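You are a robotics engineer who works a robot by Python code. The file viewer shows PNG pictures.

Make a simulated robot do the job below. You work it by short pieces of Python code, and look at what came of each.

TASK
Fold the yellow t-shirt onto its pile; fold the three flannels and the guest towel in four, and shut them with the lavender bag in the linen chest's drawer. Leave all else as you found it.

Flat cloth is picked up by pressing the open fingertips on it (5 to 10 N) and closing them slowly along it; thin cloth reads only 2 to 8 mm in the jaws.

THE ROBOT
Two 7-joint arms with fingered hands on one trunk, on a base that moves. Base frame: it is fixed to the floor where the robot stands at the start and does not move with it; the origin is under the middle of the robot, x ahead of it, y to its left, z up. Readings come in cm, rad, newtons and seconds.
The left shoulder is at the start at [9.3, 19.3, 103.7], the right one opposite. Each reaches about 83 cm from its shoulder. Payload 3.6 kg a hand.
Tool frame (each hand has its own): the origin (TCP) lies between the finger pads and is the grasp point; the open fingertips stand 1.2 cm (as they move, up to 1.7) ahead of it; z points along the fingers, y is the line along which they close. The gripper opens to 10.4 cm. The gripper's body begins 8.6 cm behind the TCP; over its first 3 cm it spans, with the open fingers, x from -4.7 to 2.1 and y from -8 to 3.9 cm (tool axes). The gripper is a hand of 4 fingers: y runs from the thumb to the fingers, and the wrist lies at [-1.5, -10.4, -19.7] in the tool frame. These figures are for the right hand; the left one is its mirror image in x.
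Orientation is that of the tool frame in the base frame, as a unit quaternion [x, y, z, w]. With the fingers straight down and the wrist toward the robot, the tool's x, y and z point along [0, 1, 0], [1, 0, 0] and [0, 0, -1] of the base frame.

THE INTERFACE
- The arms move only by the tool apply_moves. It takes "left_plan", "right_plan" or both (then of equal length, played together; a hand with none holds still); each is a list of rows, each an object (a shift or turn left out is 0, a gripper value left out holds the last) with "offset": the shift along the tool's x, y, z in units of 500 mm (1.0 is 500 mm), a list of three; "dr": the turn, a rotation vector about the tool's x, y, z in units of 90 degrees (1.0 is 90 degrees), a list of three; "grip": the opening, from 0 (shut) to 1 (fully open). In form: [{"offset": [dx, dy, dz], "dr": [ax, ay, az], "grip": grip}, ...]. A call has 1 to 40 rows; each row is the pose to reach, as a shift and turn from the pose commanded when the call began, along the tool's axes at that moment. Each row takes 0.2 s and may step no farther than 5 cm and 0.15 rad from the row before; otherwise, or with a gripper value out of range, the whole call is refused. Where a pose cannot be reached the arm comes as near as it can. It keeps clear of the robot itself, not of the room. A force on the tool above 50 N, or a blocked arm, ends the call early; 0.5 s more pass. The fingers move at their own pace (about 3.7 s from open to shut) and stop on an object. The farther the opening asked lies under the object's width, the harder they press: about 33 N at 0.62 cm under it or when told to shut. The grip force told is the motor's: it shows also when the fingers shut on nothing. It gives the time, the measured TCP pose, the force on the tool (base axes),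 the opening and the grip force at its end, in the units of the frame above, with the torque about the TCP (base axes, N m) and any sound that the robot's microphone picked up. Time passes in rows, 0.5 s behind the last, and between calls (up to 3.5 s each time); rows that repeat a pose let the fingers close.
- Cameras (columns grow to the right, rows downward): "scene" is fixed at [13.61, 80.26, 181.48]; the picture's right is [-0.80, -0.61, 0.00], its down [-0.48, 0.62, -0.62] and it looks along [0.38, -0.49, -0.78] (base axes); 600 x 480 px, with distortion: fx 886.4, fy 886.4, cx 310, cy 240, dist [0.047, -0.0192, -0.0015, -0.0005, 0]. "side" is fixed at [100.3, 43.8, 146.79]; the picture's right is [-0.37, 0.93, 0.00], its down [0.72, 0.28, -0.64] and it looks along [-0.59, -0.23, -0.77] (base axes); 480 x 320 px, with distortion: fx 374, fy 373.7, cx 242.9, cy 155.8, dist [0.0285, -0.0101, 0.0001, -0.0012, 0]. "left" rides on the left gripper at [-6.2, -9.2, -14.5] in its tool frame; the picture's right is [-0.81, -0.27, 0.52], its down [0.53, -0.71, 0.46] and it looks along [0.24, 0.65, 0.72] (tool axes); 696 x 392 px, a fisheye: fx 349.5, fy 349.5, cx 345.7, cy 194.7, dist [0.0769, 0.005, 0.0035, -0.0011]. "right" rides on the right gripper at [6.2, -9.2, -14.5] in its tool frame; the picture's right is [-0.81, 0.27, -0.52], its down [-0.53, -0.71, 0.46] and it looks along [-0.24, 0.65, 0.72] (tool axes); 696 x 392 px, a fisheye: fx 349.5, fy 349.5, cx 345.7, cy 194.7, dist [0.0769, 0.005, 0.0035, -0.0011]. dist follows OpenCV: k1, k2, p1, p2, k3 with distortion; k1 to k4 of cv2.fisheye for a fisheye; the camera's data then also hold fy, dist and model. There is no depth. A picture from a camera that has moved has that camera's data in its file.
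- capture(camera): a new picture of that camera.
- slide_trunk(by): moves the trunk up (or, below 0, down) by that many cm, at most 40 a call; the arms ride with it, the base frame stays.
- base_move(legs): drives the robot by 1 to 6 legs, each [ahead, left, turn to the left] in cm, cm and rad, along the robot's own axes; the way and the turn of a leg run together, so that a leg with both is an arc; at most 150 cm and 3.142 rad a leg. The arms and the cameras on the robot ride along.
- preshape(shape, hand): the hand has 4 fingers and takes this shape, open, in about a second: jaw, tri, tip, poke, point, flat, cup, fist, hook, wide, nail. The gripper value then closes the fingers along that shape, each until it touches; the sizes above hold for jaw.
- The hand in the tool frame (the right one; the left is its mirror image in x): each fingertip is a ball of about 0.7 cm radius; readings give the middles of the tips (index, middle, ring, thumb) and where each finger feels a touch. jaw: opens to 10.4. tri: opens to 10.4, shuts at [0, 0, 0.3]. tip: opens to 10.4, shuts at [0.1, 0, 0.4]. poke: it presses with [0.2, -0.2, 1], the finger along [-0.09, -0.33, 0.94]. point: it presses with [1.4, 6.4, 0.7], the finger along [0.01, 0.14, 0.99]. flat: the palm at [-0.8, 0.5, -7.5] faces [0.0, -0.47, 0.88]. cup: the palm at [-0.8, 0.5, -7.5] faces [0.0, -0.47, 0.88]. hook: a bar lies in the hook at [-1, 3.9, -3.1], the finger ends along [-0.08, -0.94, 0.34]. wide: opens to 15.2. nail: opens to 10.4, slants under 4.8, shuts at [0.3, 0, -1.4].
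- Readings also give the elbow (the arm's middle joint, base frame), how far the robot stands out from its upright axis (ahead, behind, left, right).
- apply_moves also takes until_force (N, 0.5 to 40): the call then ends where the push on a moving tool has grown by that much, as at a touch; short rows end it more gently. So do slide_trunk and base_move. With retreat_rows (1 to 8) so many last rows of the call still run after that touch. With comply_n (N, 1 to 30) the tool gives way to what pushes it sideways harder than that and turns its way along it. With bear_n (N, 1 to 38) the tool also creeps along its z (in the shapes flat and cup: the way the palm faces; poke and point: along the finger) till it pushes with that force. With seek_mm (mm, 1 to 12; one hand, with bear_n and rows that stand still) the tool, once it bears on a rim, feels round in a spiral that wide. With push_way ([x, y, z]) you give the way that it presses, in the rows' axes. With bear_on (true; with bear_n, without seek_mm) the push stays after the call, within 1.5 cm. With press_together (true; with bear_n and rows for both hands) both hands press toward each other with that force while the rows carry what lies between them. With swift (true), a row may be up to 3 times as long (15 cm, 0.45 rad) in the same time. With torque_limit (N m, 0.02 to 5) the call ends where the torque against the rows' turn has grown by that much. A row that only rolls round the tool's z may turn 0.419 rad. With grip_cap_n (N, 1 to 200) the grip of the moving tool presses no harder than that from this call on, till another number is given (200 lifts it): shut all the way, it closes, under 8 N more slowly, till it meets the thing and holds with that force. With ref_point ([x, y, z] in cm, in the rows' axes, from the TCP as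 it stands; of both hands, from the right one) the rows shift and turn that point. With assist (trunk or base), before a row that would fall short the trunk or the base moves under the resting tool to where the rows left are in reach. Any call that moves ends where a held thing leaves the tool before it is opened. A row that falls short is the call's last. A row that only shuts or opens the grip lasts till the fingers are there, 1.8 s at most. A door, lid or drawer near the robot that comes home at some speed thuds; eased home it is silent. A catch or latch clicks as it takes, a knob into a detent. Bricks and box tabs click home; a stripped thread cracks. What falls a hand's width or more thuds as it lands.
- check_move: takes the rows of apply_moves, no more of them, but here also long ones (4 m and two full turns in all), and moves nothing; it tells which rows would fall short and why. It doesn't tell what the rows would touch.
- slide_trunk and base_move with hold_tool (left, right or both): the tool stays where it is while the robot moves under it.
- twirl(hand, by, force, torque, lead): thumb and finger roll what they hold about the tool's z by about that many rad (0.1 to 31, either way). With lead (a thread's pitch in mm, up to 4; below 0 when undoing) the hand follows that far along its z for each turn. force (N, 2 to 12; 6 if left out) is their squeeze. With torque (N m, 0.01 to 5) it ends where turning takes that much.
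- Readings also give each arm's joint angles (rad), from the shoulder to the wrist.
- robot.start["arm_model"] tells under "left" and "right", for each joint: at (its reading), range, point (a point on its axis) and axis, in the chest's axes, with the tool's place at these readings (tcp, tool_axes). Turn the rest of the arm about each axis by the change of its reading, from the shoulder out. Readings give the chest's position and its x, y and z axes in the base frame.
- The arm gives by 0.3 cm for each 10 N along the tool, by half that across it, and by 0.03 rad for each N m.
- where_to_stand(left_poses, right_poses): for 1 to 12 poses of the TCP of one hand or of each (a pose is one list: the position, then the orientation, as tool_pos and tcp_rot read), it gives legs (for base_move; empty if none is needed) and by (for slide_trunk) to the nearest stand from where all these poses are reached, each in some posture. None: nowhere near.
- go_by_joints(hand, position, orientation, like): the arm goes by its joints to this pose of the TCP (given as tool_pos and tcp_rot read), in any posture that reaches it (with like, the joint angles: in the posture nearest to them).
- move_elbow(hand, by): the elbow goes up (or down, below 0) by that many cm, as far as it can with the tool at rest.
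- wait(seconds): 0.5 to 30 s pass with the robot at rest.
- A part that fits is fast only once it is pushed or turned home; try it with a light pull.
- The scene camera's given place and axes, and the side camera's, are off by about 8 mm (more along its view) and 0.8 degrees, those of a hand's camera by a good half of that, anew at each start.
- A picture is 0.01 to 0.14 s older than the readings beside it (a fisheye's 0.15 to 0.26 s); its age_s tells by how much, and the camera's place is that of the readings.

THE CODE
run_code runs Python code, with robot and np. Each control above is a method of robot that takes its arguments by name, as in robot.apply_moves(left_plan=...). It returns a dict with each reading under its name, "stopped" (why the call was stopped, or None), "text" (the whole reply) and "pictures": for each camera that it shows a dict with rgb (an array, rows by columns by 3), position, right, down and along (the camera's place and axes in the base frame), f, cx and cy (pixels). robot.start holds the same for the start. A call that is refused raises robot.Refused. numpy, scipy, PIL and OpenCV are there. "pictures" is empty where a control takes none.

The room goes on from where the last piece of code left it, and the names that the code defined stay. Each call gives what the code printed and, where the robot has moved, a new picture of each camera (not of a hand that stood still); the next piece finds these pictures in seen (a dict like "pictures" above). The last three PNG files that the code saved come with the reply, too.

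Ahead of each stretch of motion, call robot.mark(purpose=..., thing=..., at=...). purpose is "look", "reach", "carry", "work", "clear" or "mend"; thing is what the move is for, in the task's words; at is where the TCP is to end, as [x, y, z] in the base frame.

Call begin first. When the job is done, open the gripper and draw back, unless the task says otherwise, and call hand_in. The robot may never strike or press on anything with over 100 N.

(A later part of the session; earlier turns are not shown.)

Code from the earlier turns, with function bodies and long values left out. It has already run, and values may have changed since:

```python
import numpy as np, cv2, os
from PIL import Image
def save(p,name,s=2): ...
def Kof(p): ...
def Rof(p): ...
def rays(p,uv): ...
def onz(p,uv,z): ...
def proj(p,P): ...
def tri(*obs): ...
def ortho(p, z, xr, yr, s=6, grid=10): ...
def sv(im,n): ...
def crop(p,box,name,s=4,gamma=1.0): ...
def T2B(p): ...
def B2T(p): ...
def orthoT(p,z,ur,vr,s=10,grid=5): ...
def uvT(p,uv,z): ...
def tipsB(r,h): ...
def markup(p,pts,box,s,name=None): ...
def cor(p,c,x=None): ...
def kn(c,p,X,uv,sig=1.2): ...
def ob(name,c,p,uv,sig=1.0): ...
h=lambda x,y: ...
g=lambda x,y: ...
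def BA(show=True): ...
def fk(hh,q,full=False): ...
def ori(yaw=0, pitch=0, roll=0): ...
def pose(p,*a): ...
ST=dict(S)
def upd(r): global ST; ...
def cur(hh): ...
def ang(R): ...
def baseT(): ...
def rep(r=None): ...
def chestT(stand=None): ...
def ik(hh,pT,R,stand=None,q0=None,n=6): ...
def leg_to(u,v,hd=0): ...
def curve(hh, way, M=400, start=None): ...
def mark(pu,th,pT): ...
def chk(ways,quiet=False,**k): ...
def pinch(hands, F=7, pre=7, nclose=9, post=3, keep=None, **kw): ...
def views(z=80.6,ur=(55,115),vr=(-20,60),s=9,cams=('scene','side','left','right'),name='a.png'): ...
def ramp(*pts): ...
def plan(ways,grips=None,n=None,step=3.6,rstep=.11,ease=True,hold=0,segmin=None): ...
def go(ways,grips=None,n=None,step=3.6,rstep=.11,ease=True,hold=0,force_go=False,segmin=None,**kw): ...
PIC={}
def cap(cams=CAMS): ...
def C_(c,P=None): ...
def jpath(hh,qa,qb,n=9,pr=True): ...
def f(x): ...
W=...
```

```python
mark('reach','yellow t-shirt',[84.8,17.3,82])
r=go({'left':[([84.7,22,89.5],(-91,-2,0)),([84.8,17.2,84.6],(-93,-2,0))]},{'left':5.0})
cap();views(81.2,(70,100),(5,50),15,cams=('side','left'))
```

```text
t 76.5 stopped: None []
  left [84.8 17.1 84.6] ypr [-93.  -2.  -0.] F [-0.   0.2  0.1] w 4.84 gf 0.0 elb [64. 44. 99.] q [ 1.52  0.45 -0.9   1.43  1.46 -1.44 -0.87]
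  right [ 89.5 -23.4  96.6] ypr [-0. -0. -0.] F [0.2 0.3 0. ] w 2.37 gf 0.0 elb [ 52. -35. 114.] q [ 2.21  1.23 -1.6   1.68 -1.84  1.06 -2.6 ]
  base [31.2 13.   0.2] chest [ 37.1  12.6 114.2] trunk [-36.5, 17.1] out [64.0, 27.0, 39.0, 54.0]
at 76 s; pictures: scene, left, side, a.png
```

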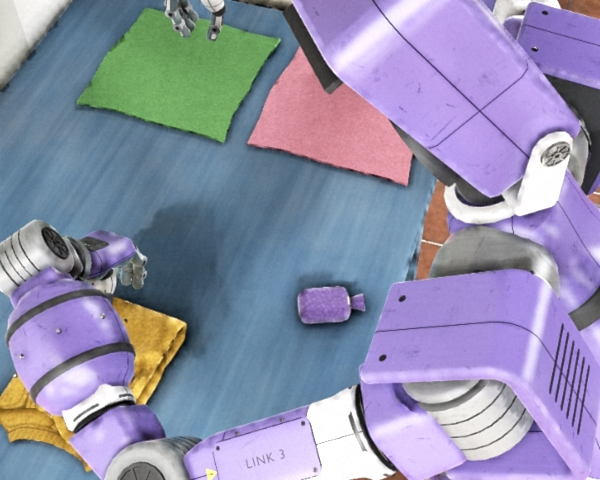

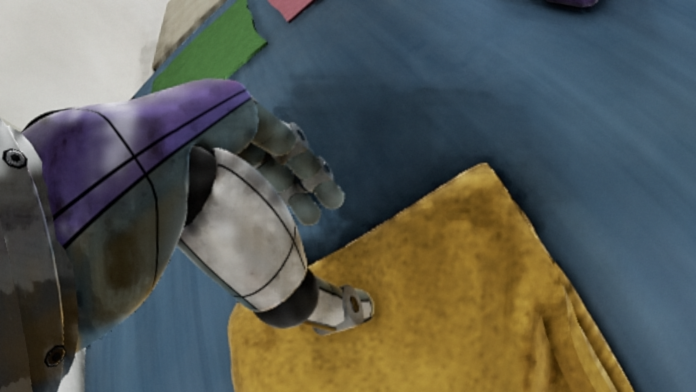

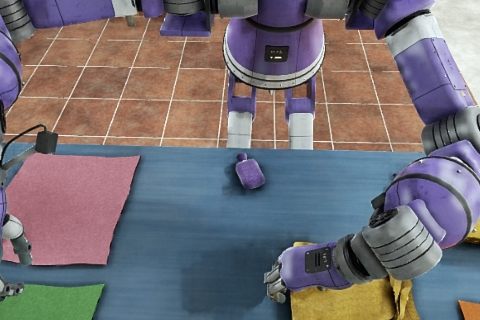

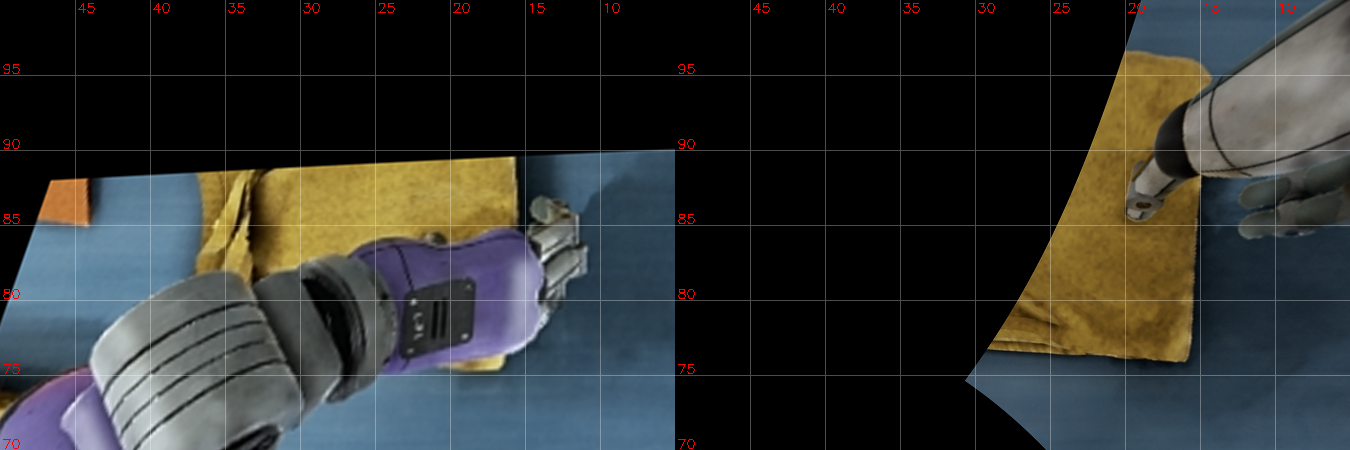

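```python
mark('work','yellow t-shirt',[84.8,19,81.4])
r=go({'left':[([84.8,17.3,82.6],(-93,-1.5,0))]},n=2,ease=False)
r=pinch(['left'],F=8,pre=7,nclose=11,post=2,keep={'left':-.8},grip_cap_n=20)
print(ST['left_fingertips'])
cap()
sv(np.hstack([markup(PIC['left'],tipsB(ST,'left'),(220,130,560,392),2.5),markup(PIC['side'],tipsB(ST,'left'),(260,220,380,320),6.55)]),'b.png')
```

```text
t 77.2 stopped: None []
  left [84.8 17.3 82.6] ypr [-93.  -1.   0.] F [ 0.1 -0.   0.3] w 4.84 gf 0.1 elb [63. 44. 98.] q [ 1.49  0.46 -0.9   1.41  1.45 -1.41 -0.92]
  right [ 89.5 -23.4  96.6] ypr [-0. -0. -0.] F [0.1 0.4 0. ] w 2.37 gf 0.1 elb [ 52. -35. 114.] q [ 2.21  1.23 -1.6   1.68 -1.84  1.06 -2.6 ]
  base [31.2 13.   0.2] chest [ 37.1  12.6 114.2] trunk [-36.5, 17.1] out [64.0, 27.0, 39.0, 54.0]
t 81.8 stopped: None []
  left [85.  19.  81.3] ypr [-93.  -1.   0.] F [ 1. -2.  8.] w 0.96 gf 20.3 elb [63. 44. 97.] q [ 1.46  0.48 -0.88  1.39  1.46 -1.4  -0.97]
  right [ 89.5 -23.5  96.6] ypr [-0. -0. -0.] F [0.1 0.3 0. ] w 2.37 gf 0.0 elb [ 52. -35. 114.] q [ 2.21  1.23 -1.6   1.68 -1.84  1.06 -2.6 ]
  base [31.2 13.   0.2] chest [ 37.   12.6 114.2] trunk [-36.5, 17.1] out [64.0, 27.0, 40.0, 54.0]
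[[-0.62, 1.1, 0.38], [1.01, 1.16, 0.28], [2.77, 0.66, -0.02], [-0.2, -0.29, -0.17]]
at 83 s; pictures: scene, left, side, b.png
```

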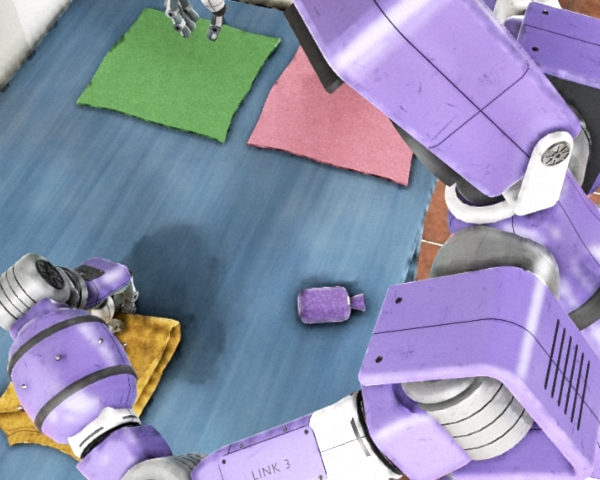

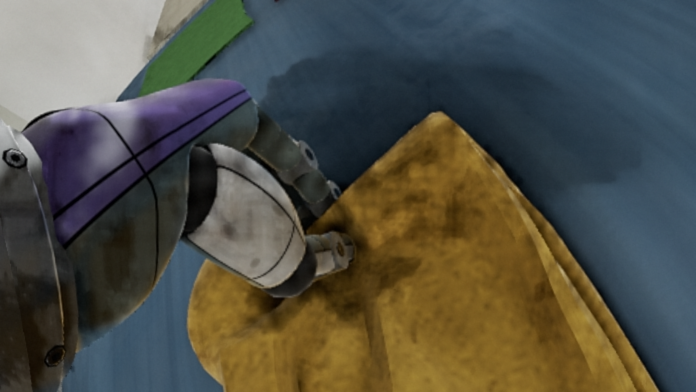

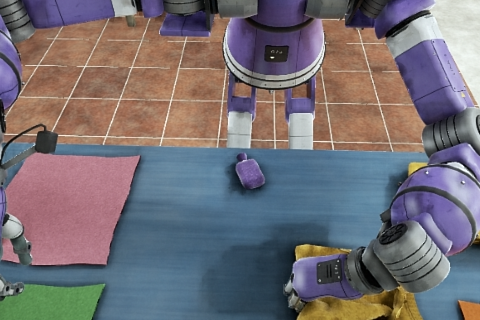

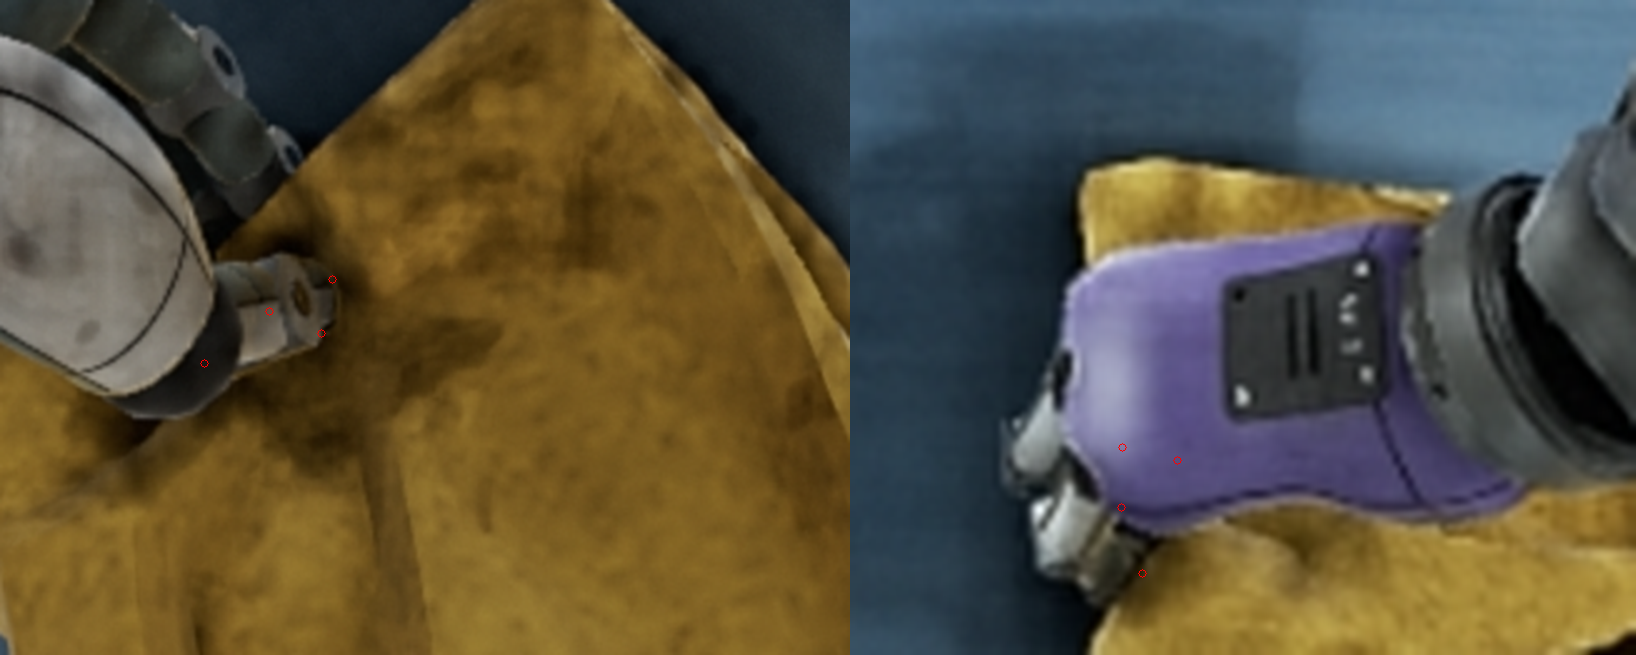

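```python
mark('carry','yellow t-shirt',[84,33,107])
r=go({'left':[([85,21.5,90],(-92,0,0)),([84.6,28,100],(-86,0,0)),([84,33,107],(-75,0,0))]},step=3)
cap()
```

```text
t 85.8 stopped: None []
  left [ 83.9  32.9 107. ] ypr [-75.  -1.   0.] F [ 0.1  0.2 -0.7] w 0.7 gf 20.1 elb [ 62.  52. 109.] q [ 1.82  0.77 -0.64  1.53  1.7  -1.76 -0.56]
  right [ 89.5 -23.4  96.6] ypr [-0. -0. -0.] F [ 0.2  0.3 -0.1] w 2.37 gf 0.1 elb [ 52. -35. 114.] q [ 2.21  1.23 -1.6   1.68 -1.84  1.06 -2.6 ]
  base [31.2 13.   0.2] chest [ 37.1  12.6 114.2] trunk [-36.5, 17.1] out [64.0, 27.0, 48.0, 54.0]
at 87 s; pictures: scene, left, side
```

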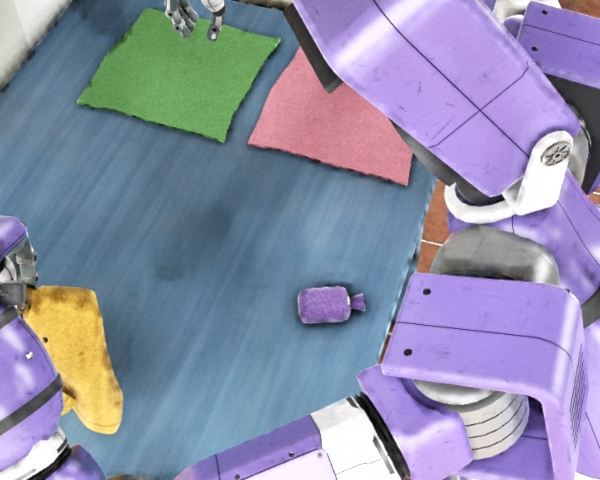

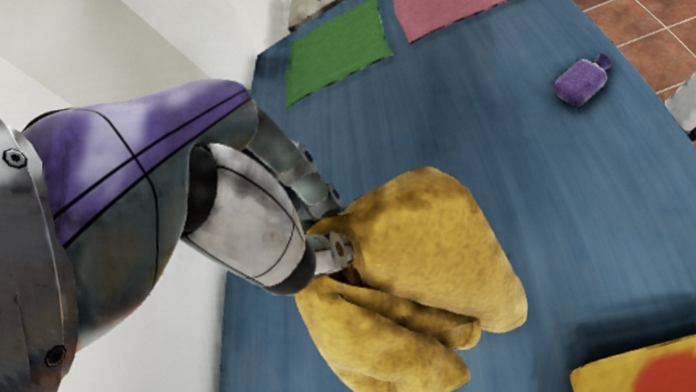

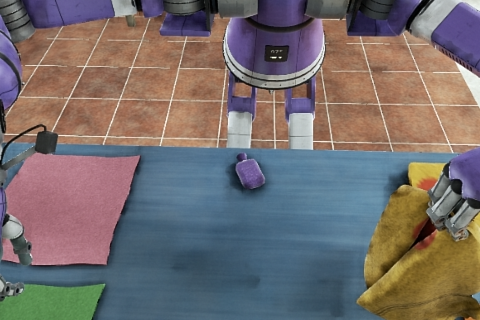

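```python
sv(np.hstack([markup(PIC['scene'],tipsB(ST,'left'),(0,230,200,480),3),markup(PIC['side'],tipsB(ST,'left'),(330,140,480,320),750/180)]),'b.png')
crop(PIC['left'],(230,120,600,392),'c.png',3,.8)
```

```text
at 87 s; pictures: b.png, c.png
```

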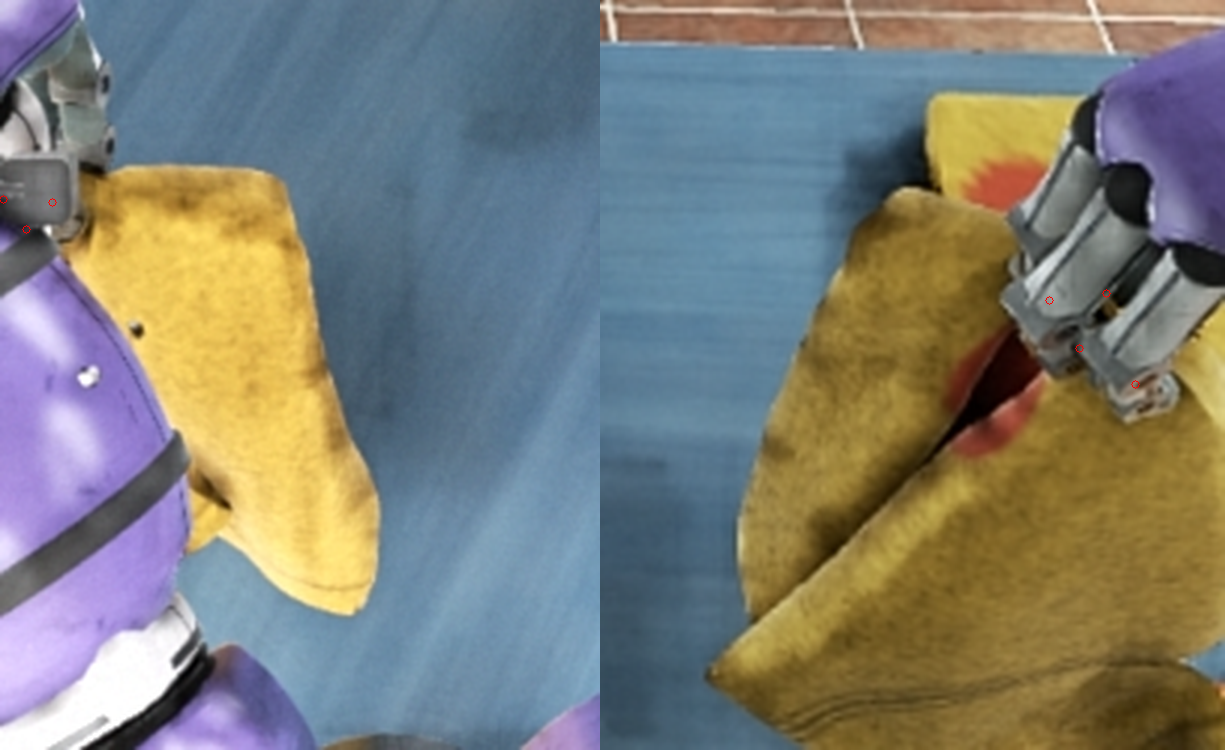

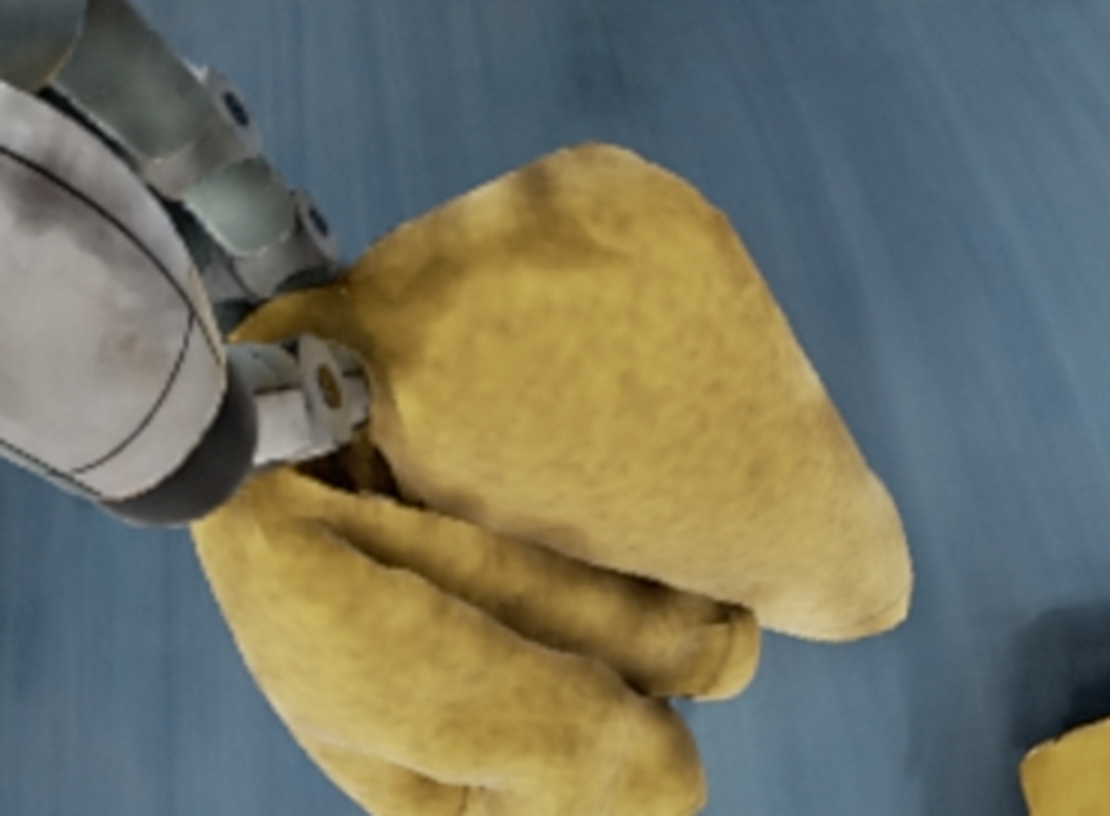

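```python
for u0 in(80,74):
  for pe in(0,20):
    W={'left':[([u0+2,33,107],(0,0,0)),([u0,34,105],(88,0,0))]}
    W2={'left':W['left']+[([u0,31,97],(88,pe*.3,0)),([u0,24,89],(88,pe*.7,0)),([u0,19,84.5],(88,pe,0))]}
    print(u0,pe);chk(W2,step=4.6,rstep=.14)
```

```text
80 0
35 rows: ['every row is in reach']
80 20
35 rows: ['every row is in reach']
74 0
35 rows: ['every row is in reach']
74 20
35 rows: ['every row is in reach']
at 89 s; pictures: scene, side
```

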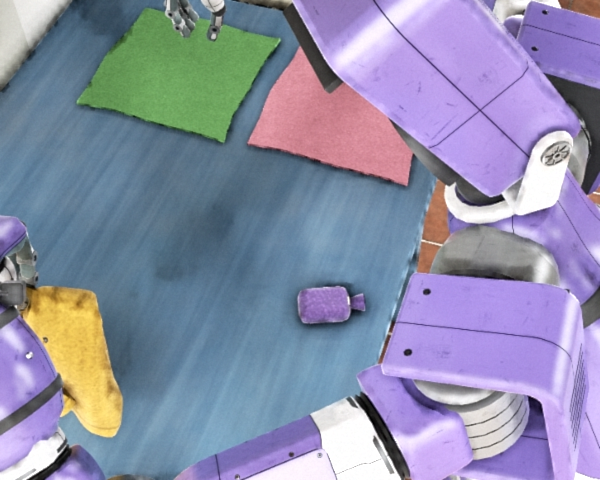

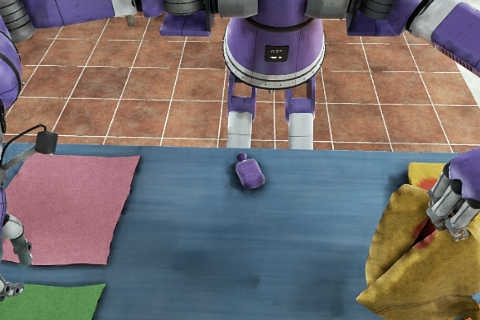

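```python
mark('carry','yellow t-shirt',[80,27,106])
r=go({'left':[([82,28,107],(0,0,0))]},rstep=.125)
cap();PA=dict(PIC)
r=go({'left':[([80,27,106],(88,0,0))]},rstep=.125)
cap();PB=dict(PIC)
sv(np.vstack([np.hstack([markup(P['scene'],[[0,0,0]],(0,150,280,450),1.6),markup(P['side'],[[0,0,0]],(260,130,480,320),480/190),markup(P['left'],[[0,0,0]],(200,90,620,392),480/302)]) for P in (PA,PB)]),'b.png')
```

```text
t 91.9 stopped: None []
  left [ 82.   28.  107.1] ypr [-0. -0. -0.] F [ 0.   0.  -0.4] w 0.68 gf 20.4 elb [ 62.  53. 112.] q [ 2.    0.81 -0.95  2.08  1.14 -1.81  1.05]
  right [ 89.5 -23.4  96.6] ypr [-0. -0. -0.] F [0.2 0.3 0. ] w 2.37 gf 0.1 elb [ 52. -35. 114.] q [ 2.21  1.23 -1.6   1.68 -1.84  1.06 -2.6 ]
  base [31.2 13.   0.2] chest [ 37.   12.6 114.2] trunk [-36.5, 17.1] out [64.0, 27.0, 48.0, 54.0]
t 96.4 stopped: None []
  left [ 80.1  27.  106. ] ypr [88.  0. -0.] F [ 0.   0.  -0.5] w 0.68 gf 19.9 elb [ 64.  41. 129.] q [ 2.71  0.4  -1.96  1.7   1.81 -1.97  2.64]
  right [ 89.5 -23.4  96.6] ypr [-0. -0. -0.] F [ 0.4  0.4 -0.1] w 2.37 gf 0.0 elb [ 52. -35. 115.] q [ 2.24  1.23 -1.63  1.68 -1.84  1.05 -2.6 ]
  base [31.2 13.   0.2] chest [ 37.   12.6 114.2] trunk [-36.5, 17.1] out [64.0, 27.0, 36.0, 54.0]
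Traceback (most recent call last):
  File "code51", line 7, in <module>
    sv(np.vstack([np.hstack([markup(P['scene'],[[0,0,0]],(0,150,280,450),1.6),markup(P['side'],[[0,0,0]],(260,130,480,320),480/190),markup(P['left'],[[0,0,0]],(200,90,620,392),480/302)]) for P in (PA,PB)]),'b.png')
                  ~~~~~~~~~^^^^^^^^^^^^^^^^^^^^^^^^^^^^^^^^^^^^^^^^^^^^^^^^^^^^^^^^^^^^^^^^^^^^^^^^^^^^^^^^^^^^^^^^^^^^^^^^^^^^^^^^^^^^^^^^^^^^^^^^^^^^^^^^^^^^^^^^^^^^^^^^^^^^^^^^^^^^^^^
ValueError: all the input array dimensions except for the concatenation axis must match exactly, but along dimension 0, the array at index 0 has size 480 and the array at index 2 has size 479
at 97 s; pictures: scene, left, side
```

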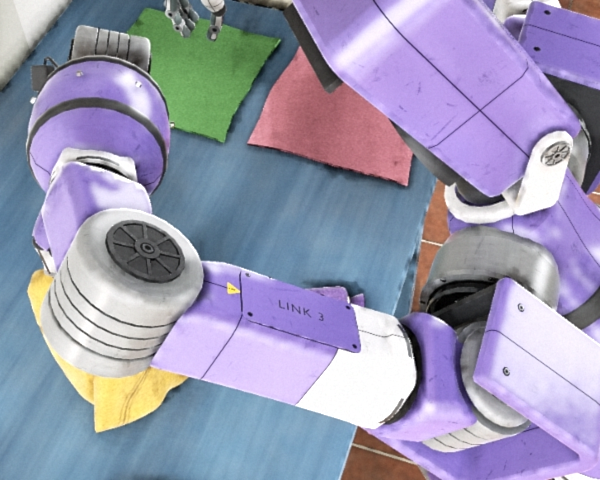

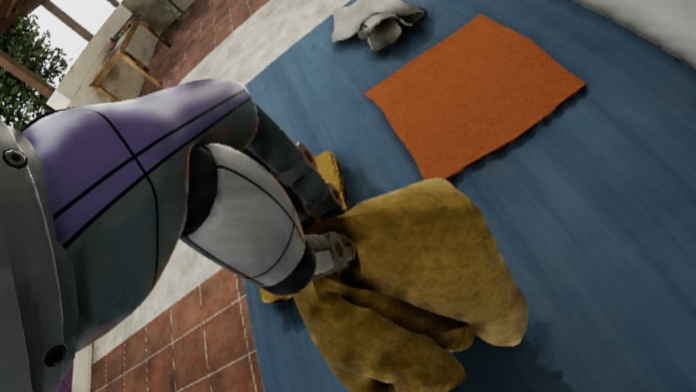

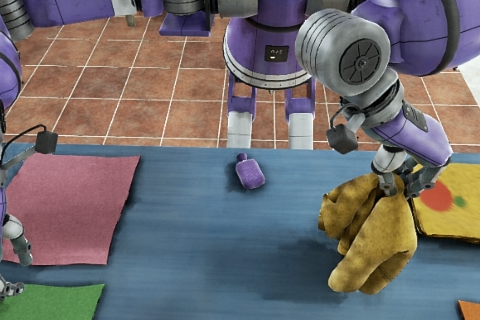

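```python
def strip(items,H=480):
    out=[]
    for p,box in items:
        im=Image.fromarray(np.asarray(p['rgb']).astype(np.uint8)).crop(box)
        out.append(np.array(im.resize((int(im.width*H/im.height),H),Image.LANCZOS)))
    return np.hstack(out)
sv(strip([(PA['scene'],(0,200,260,460)),(PA['side'],(290,140,480,320))],700),'a.png')
sv(strip([(PB['scene'],(0,220,230,450)),(PB['side'],(290,140,460,310))],700),'b.png')
```

```text
at 97 s; pictures: a.png, b.png
```

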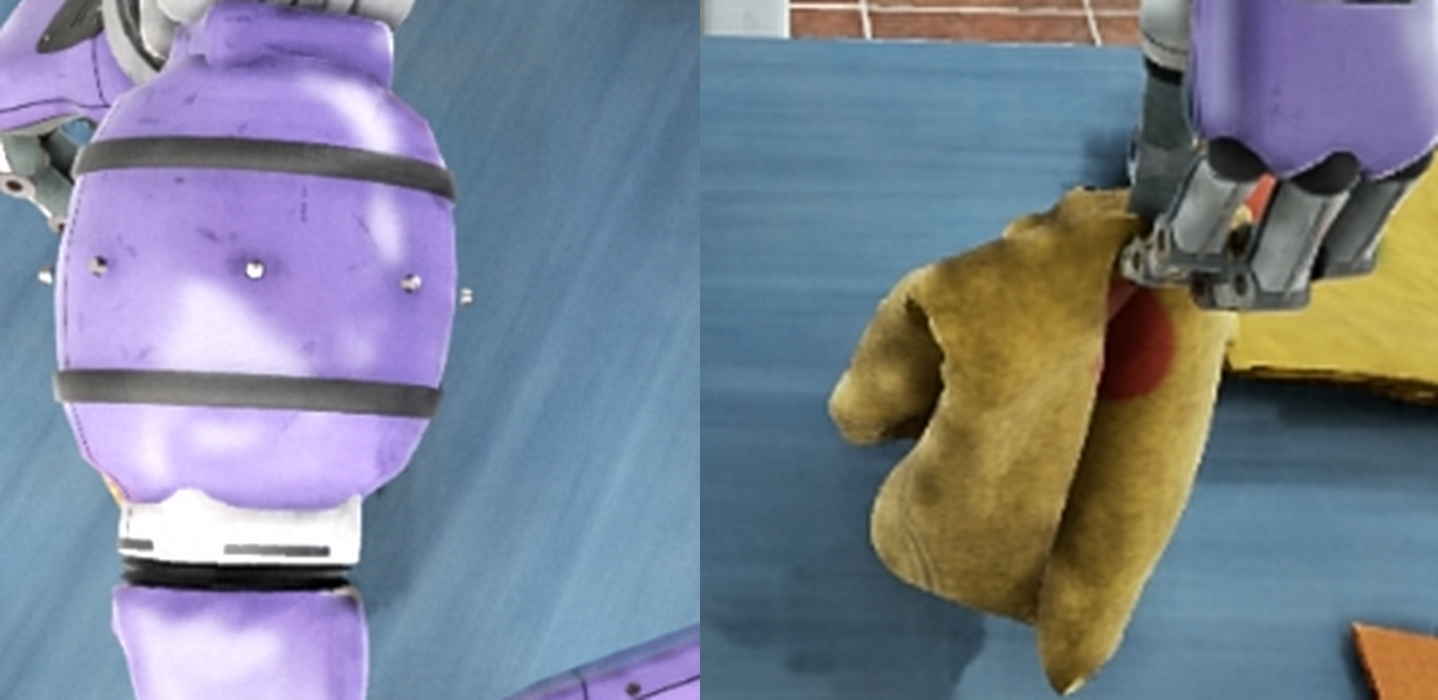

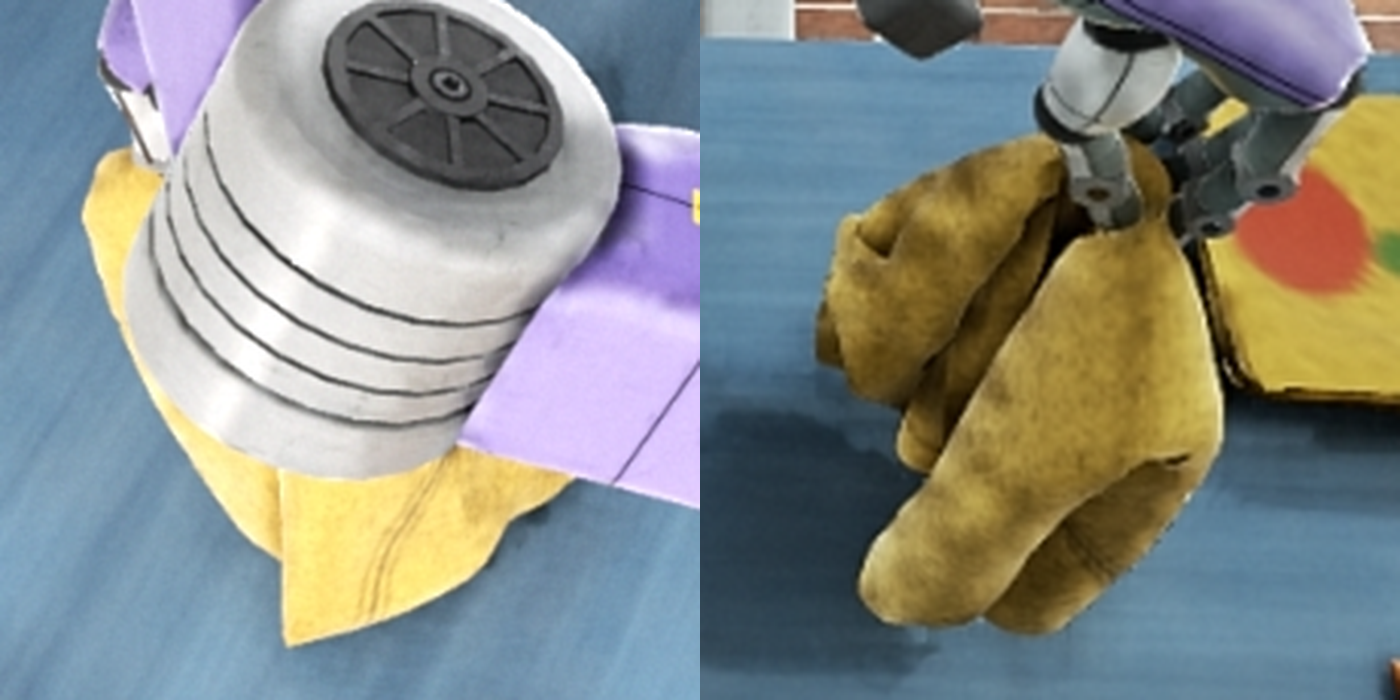

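```python
for ye,ve in((88,5),(80,5),(70,5)):
    W={'left':[([81,22,100],(88,0,0)),([82,14,92],((88+ye)/2,0,0)),([82,ve+2,86],(ye,0,0)),([82,ve,83.8],(ye,0,0))]}
    if chk(W,step=3): break
print(ye)
mark('mend','yellow t-shirt',[82,5,83.8])
r=go(W,step=3)
cap();views(81.5,(62,102),(-10,45),12)
```

```text
13 rows: ['every row is in reach']
88
t 100.8 stopped: None []
  left [82.1  4.9 83.8] ypr [88. -0. -0.] F [-0.2  0.2  0.1] w 0.68 gf 20.1 elb [ 67.  20. 109.] q [ 1.98 -0.3  -1.76  0.9   1.31 -1.97  2.72]
  right [ 89.5 -23.4  96.6] ypr [-0. -0. -0.] F [0.3 0.4 0. ] w 2.37 gf 0.1 elb [ 52. -35. 115.] q [ 2.26  1.23 -1.67  1.68 -1.83  1.04 -2.6 ]
  base [31.2 13.   0.2] chest [ 37.   12.6 114.2] trunk [-36.5, 17.1] out [64.0, 27.0, 26.0, 54.0]
at 101 s; pictures: scene, left, side, a.png
```

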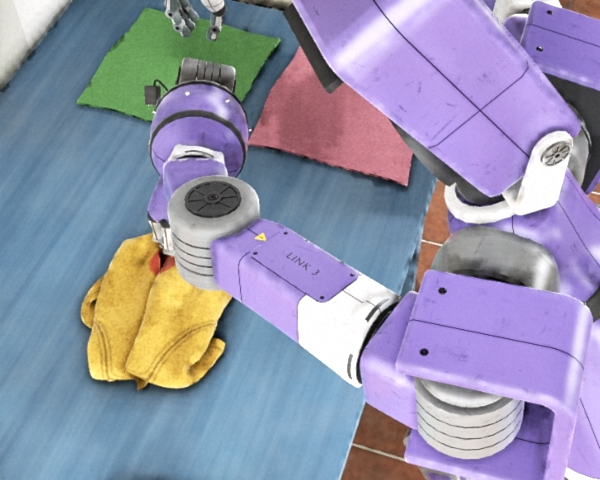

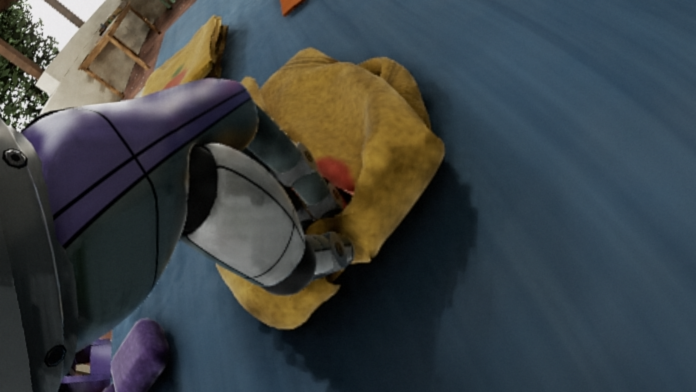

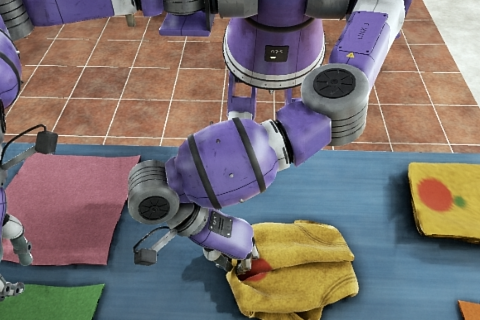

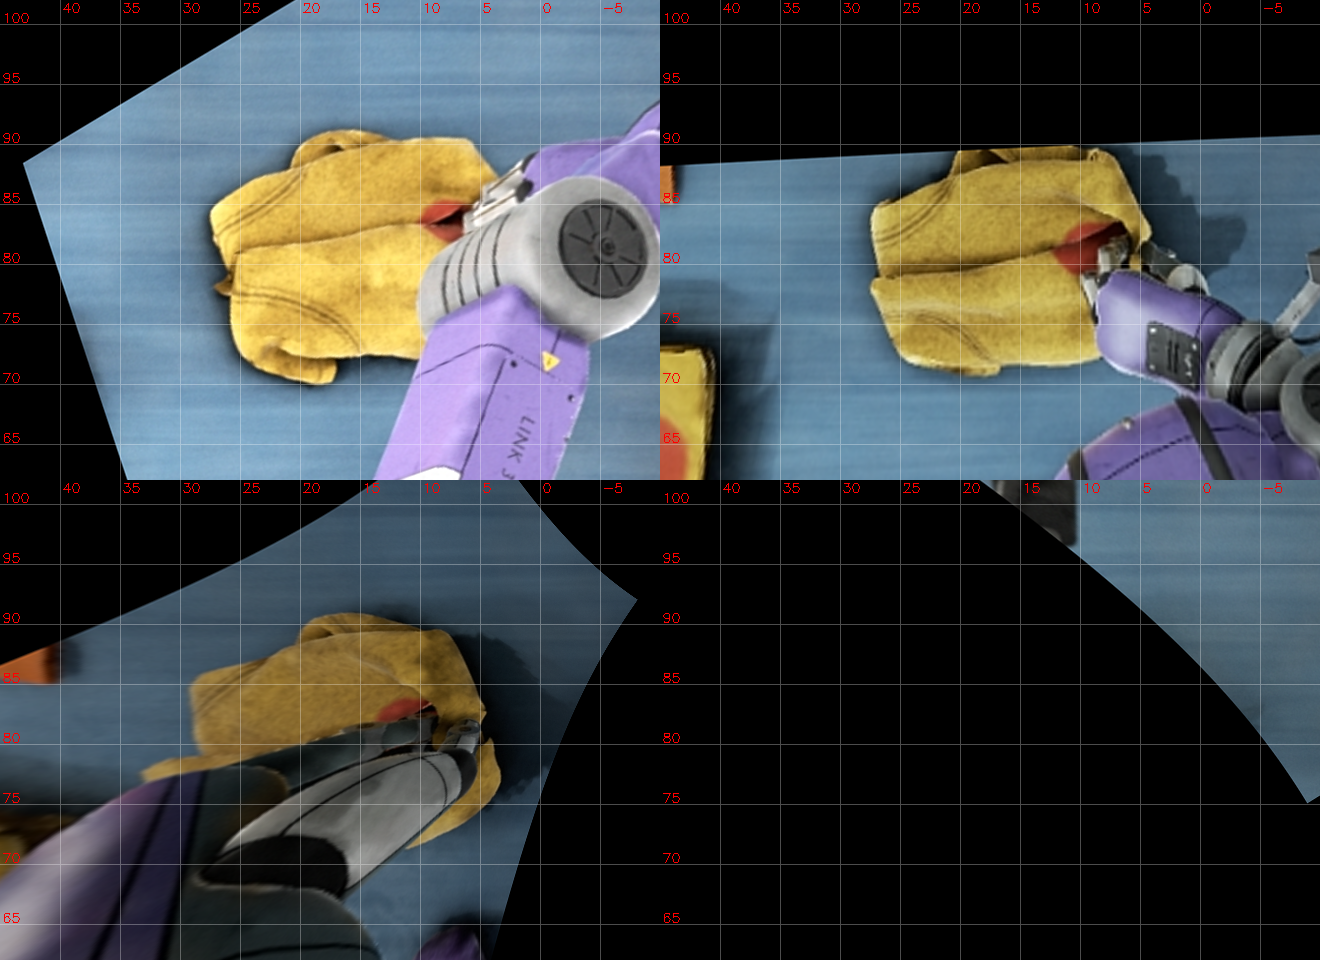

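```python
W={'left':[([82,5.2,84.3],(88,0,0)),([82,8,92],(80,0,0)),([83,20,95],(20,0,0)),([85,27,93],(-45,0,0))]}
mark('mend','yellow t-shirt',[85,27,93])
r=go(W,{'left':ramp((0,1.2),(.8,3.6))},segmin=[5,0,0,0],rstep=.125)
cap();views(82,(62,102),(-5,40),15)
```

```text
t 107.9 stopped: None []
  left [84.9 27.1 93.1] ypr [-45.  -0.   0.] F [ 0.1 -0.3  0.2] w 3.33 gf 0.0 elb [ 59.  56. 118.] q [ 2.4   0.95 -1.96  1.89  1.58 -0.74  0.17]
  right [ 89.5 -23.4  96.6] ypr [-0. -0. -0.] F [0.2 0.3 0.1] w 2.37 gf 0.0 elb [ 52. -35. 115.] q [ 2.26  1.23 -1.67  1.68 -1.83  1.04 -2.6 ]
  base [31.2 13.   0.2] chest [ 37.   12.6 114.2] trunk [-36.5, 17.1] out [64.0, 27.0, 50.0, 54.0]
at 108 s; pictures: scene, left, side, a.png
```

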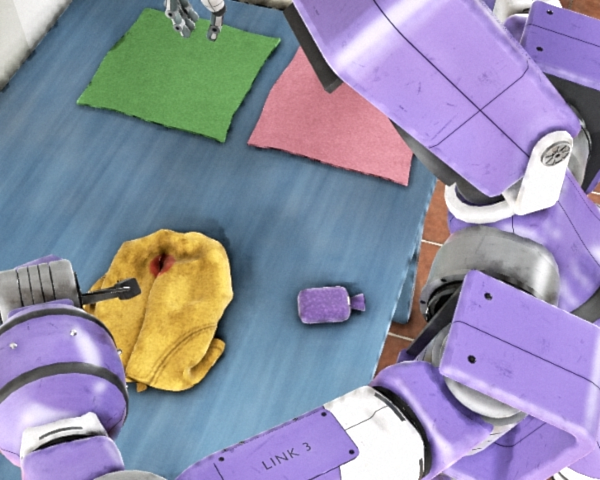

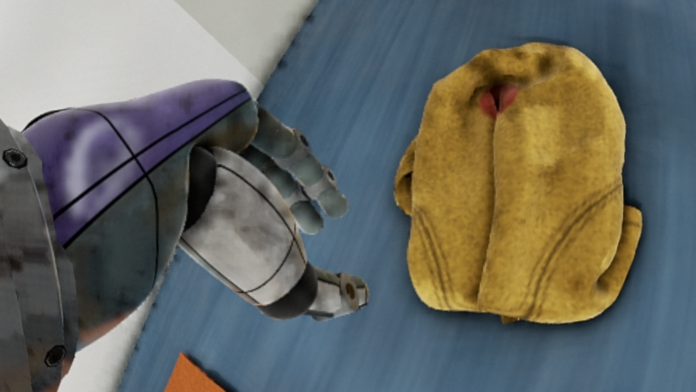

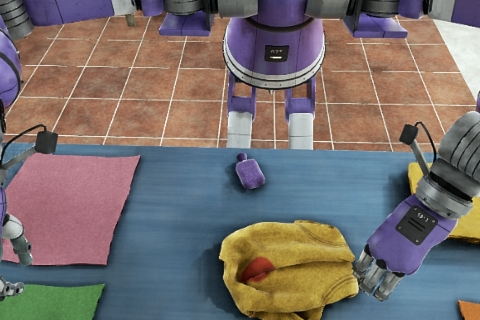

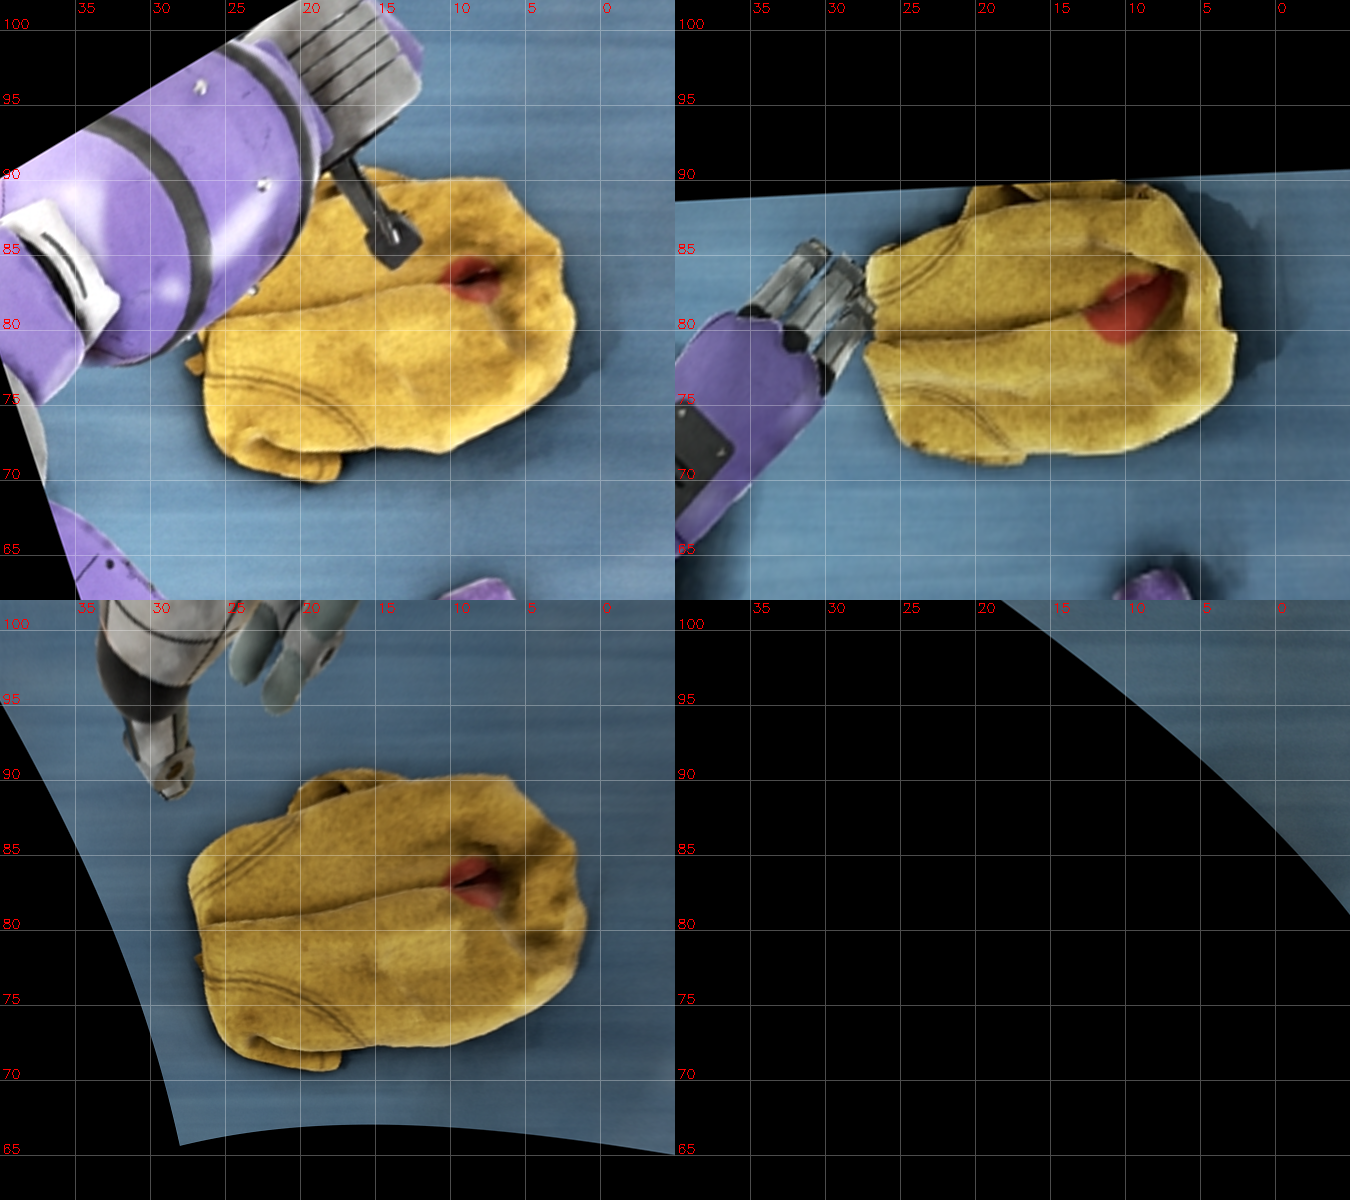

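```python
q0=np.array(ST['right_joint angles']);c,C=chestT()
def jp(hh,qa,qb): return tuple(map(float,jpath(hh,qa,qb,17,False)))
for tgt,e in[([80,0,98],(70,0,0)),([85,-2,100],(60,20,0)),([90,0,105],(45,40,0)),([95,-5,110],(30,50,0)),([92,5,103],(50,35,0)),([98,-8,108],(25,45,0))]:
    er,qq,el=ik('right',tgt,ori(*e),None,np.array([2.0,.8,-1.3,1.7,1.2,-.8,0.]),1);print(tgt,e,er,qq,el,jp('right',q0,qq))
```

```text
[80, 0, 98] (70, 0, 0) 0.0 [ 1.97  0.98 -1.25  1.91  1.76 -1.18 -0.32] [ 59. -31. 111.] (29.5, 0.0)
[85, -2, 100] (60, 20, 0) 0.0 [ 1.79  1.11 -1.11  1.86  1.86 -0.85 -0.45] [ 55. -33. 109.] (24.9, 0.0)
[90, 0, 105] (45, 40, 0) 0.0 [ 1.81  1.13 -1.19  1.94  1.5  -0.37 -0.01] [ 54. -34. 110.] (15.2, 0.0)
[95, -5, 110] (30, 50, 0) 0.0 [ 1.61  1.09 -0.89  1.91  0.9  -0.39  0.51] [ 54. -33. 107.] (10.2, 0.0)
[92, 5, 103] (50, 35, 0) 0.0 [ 1.78  0.92 -1.13  1.8   1.51 -0.53 -0.1 ] [ 59. -30. 108.] (18.8, 0.0)
[98, -8, 108] (25, 45, 0) 0.0 [ 1.73  1.08 -1.03  1.79  0.92 -0.43  0.51] [ 55. -33. 108.] (11.9, 0.0)
at 108 s; pictures: none, as the robot has not moved
```

```python
def gj(hh,tgt,e,qs):
    er,qq,el=ik(hh,tgt,ori(*e),None,np.array(qs),1);d=jp(hh,np.array(ST[hh+'_joint angles']),qq);print(er,qq,el,d)
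    ps=pose(tgt,*e)
    r=robot.go_by_joints(hand=hh,position=ps[:3],orientation=ps[3:],like=[float(x) for x in qq]);rep(r);return r
mark('mend','yellow t-shirt',[91,0,105])
r=gj('right',[91,0,105],(45,37,0),[1.8,1.1,-1.15,1.9,1.5,-.45,0.])
```

```text
0.0 [ 1.81  1.08 -1.15  1.89  1.52 -0.47 -0.04] [ 55. -33. 109.] (16.8, 0.0)
t 112.4 stopped: None []
  left [85.  27.1 93.1] ypr [-44.  -0.   0.] F [ 0.3 -0.   0.1] w 3.33 gf 0.1 elb [ 59.  56. 118.] q [ 2.4   0.95 -1.96  1.89  1.58 -0.74  0.17]
  right [ 91.   0. 105.] ypr [45. 37. -0.] F [0.3 0.3 0.6] w 2.37 gf 0.1 elb [ 55. -33. 109.] q [ 1.76  1.08 -1.09  1.89  1.51 -0.49 -0.04]
  base [31.2 13.   0.2] chest [ 37.   12.6 114.2] trunk [-36.5, 17.1] out [64.0, 27.0, 50.0, 53.0]
at 112 s; pictures: scene, right, side
```

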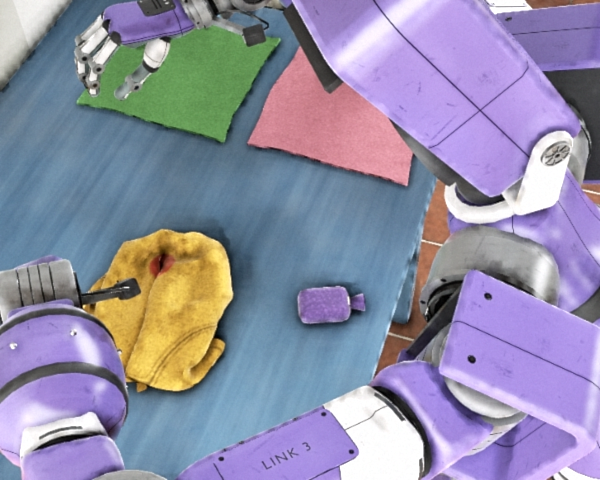

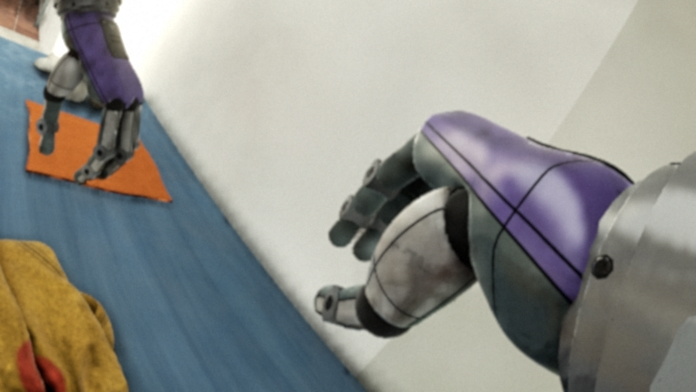

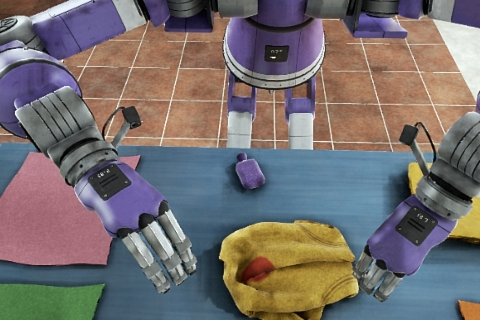

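```python
W={'left':[([85,27,91],(-75,2,0)),([84.0,26.4,85.2],(-90,5,0))],
   'right':[([76,19,92],(78,10,0)),([74.6,25.3,85.2],(90,-2,0))]}
mark('mend','yellow t-shirt',[84,26.4,82])
r=go(W,{'left':3.5,'right':3.5})
cap();views(82,(62,102),(5,45),15)
```

```text
t 115.5 stopped: None []
  left [84.  26.4 85.2] ypr [-90.   5.  -0.] F [ 0.3 -0.1  0. ] w 3.33 gf 0.0 elb [ 61.  53. 110.] q [ 2.    0.84 -1.7   1.48  2.21 -0.99 -1.21]
  right [74.5 25.3 85.2] ypr [90. -2.  0.] F [0.2 0.2 0.4] w 3.48 gf 0.1 elb [ 68. -12. 105.] q [ 1.82  0.28 -1.48  1.7   1.42 -1.01 -0.2 ]
  base [31.2 13.   0.2] chest [ 37.1  12.6 114.2] trunk [-36.5, 17.1] out [60.0, 27.0, 47.0, 31.0]
at 116 s; pictures: scene, right, left, side, a.png
```

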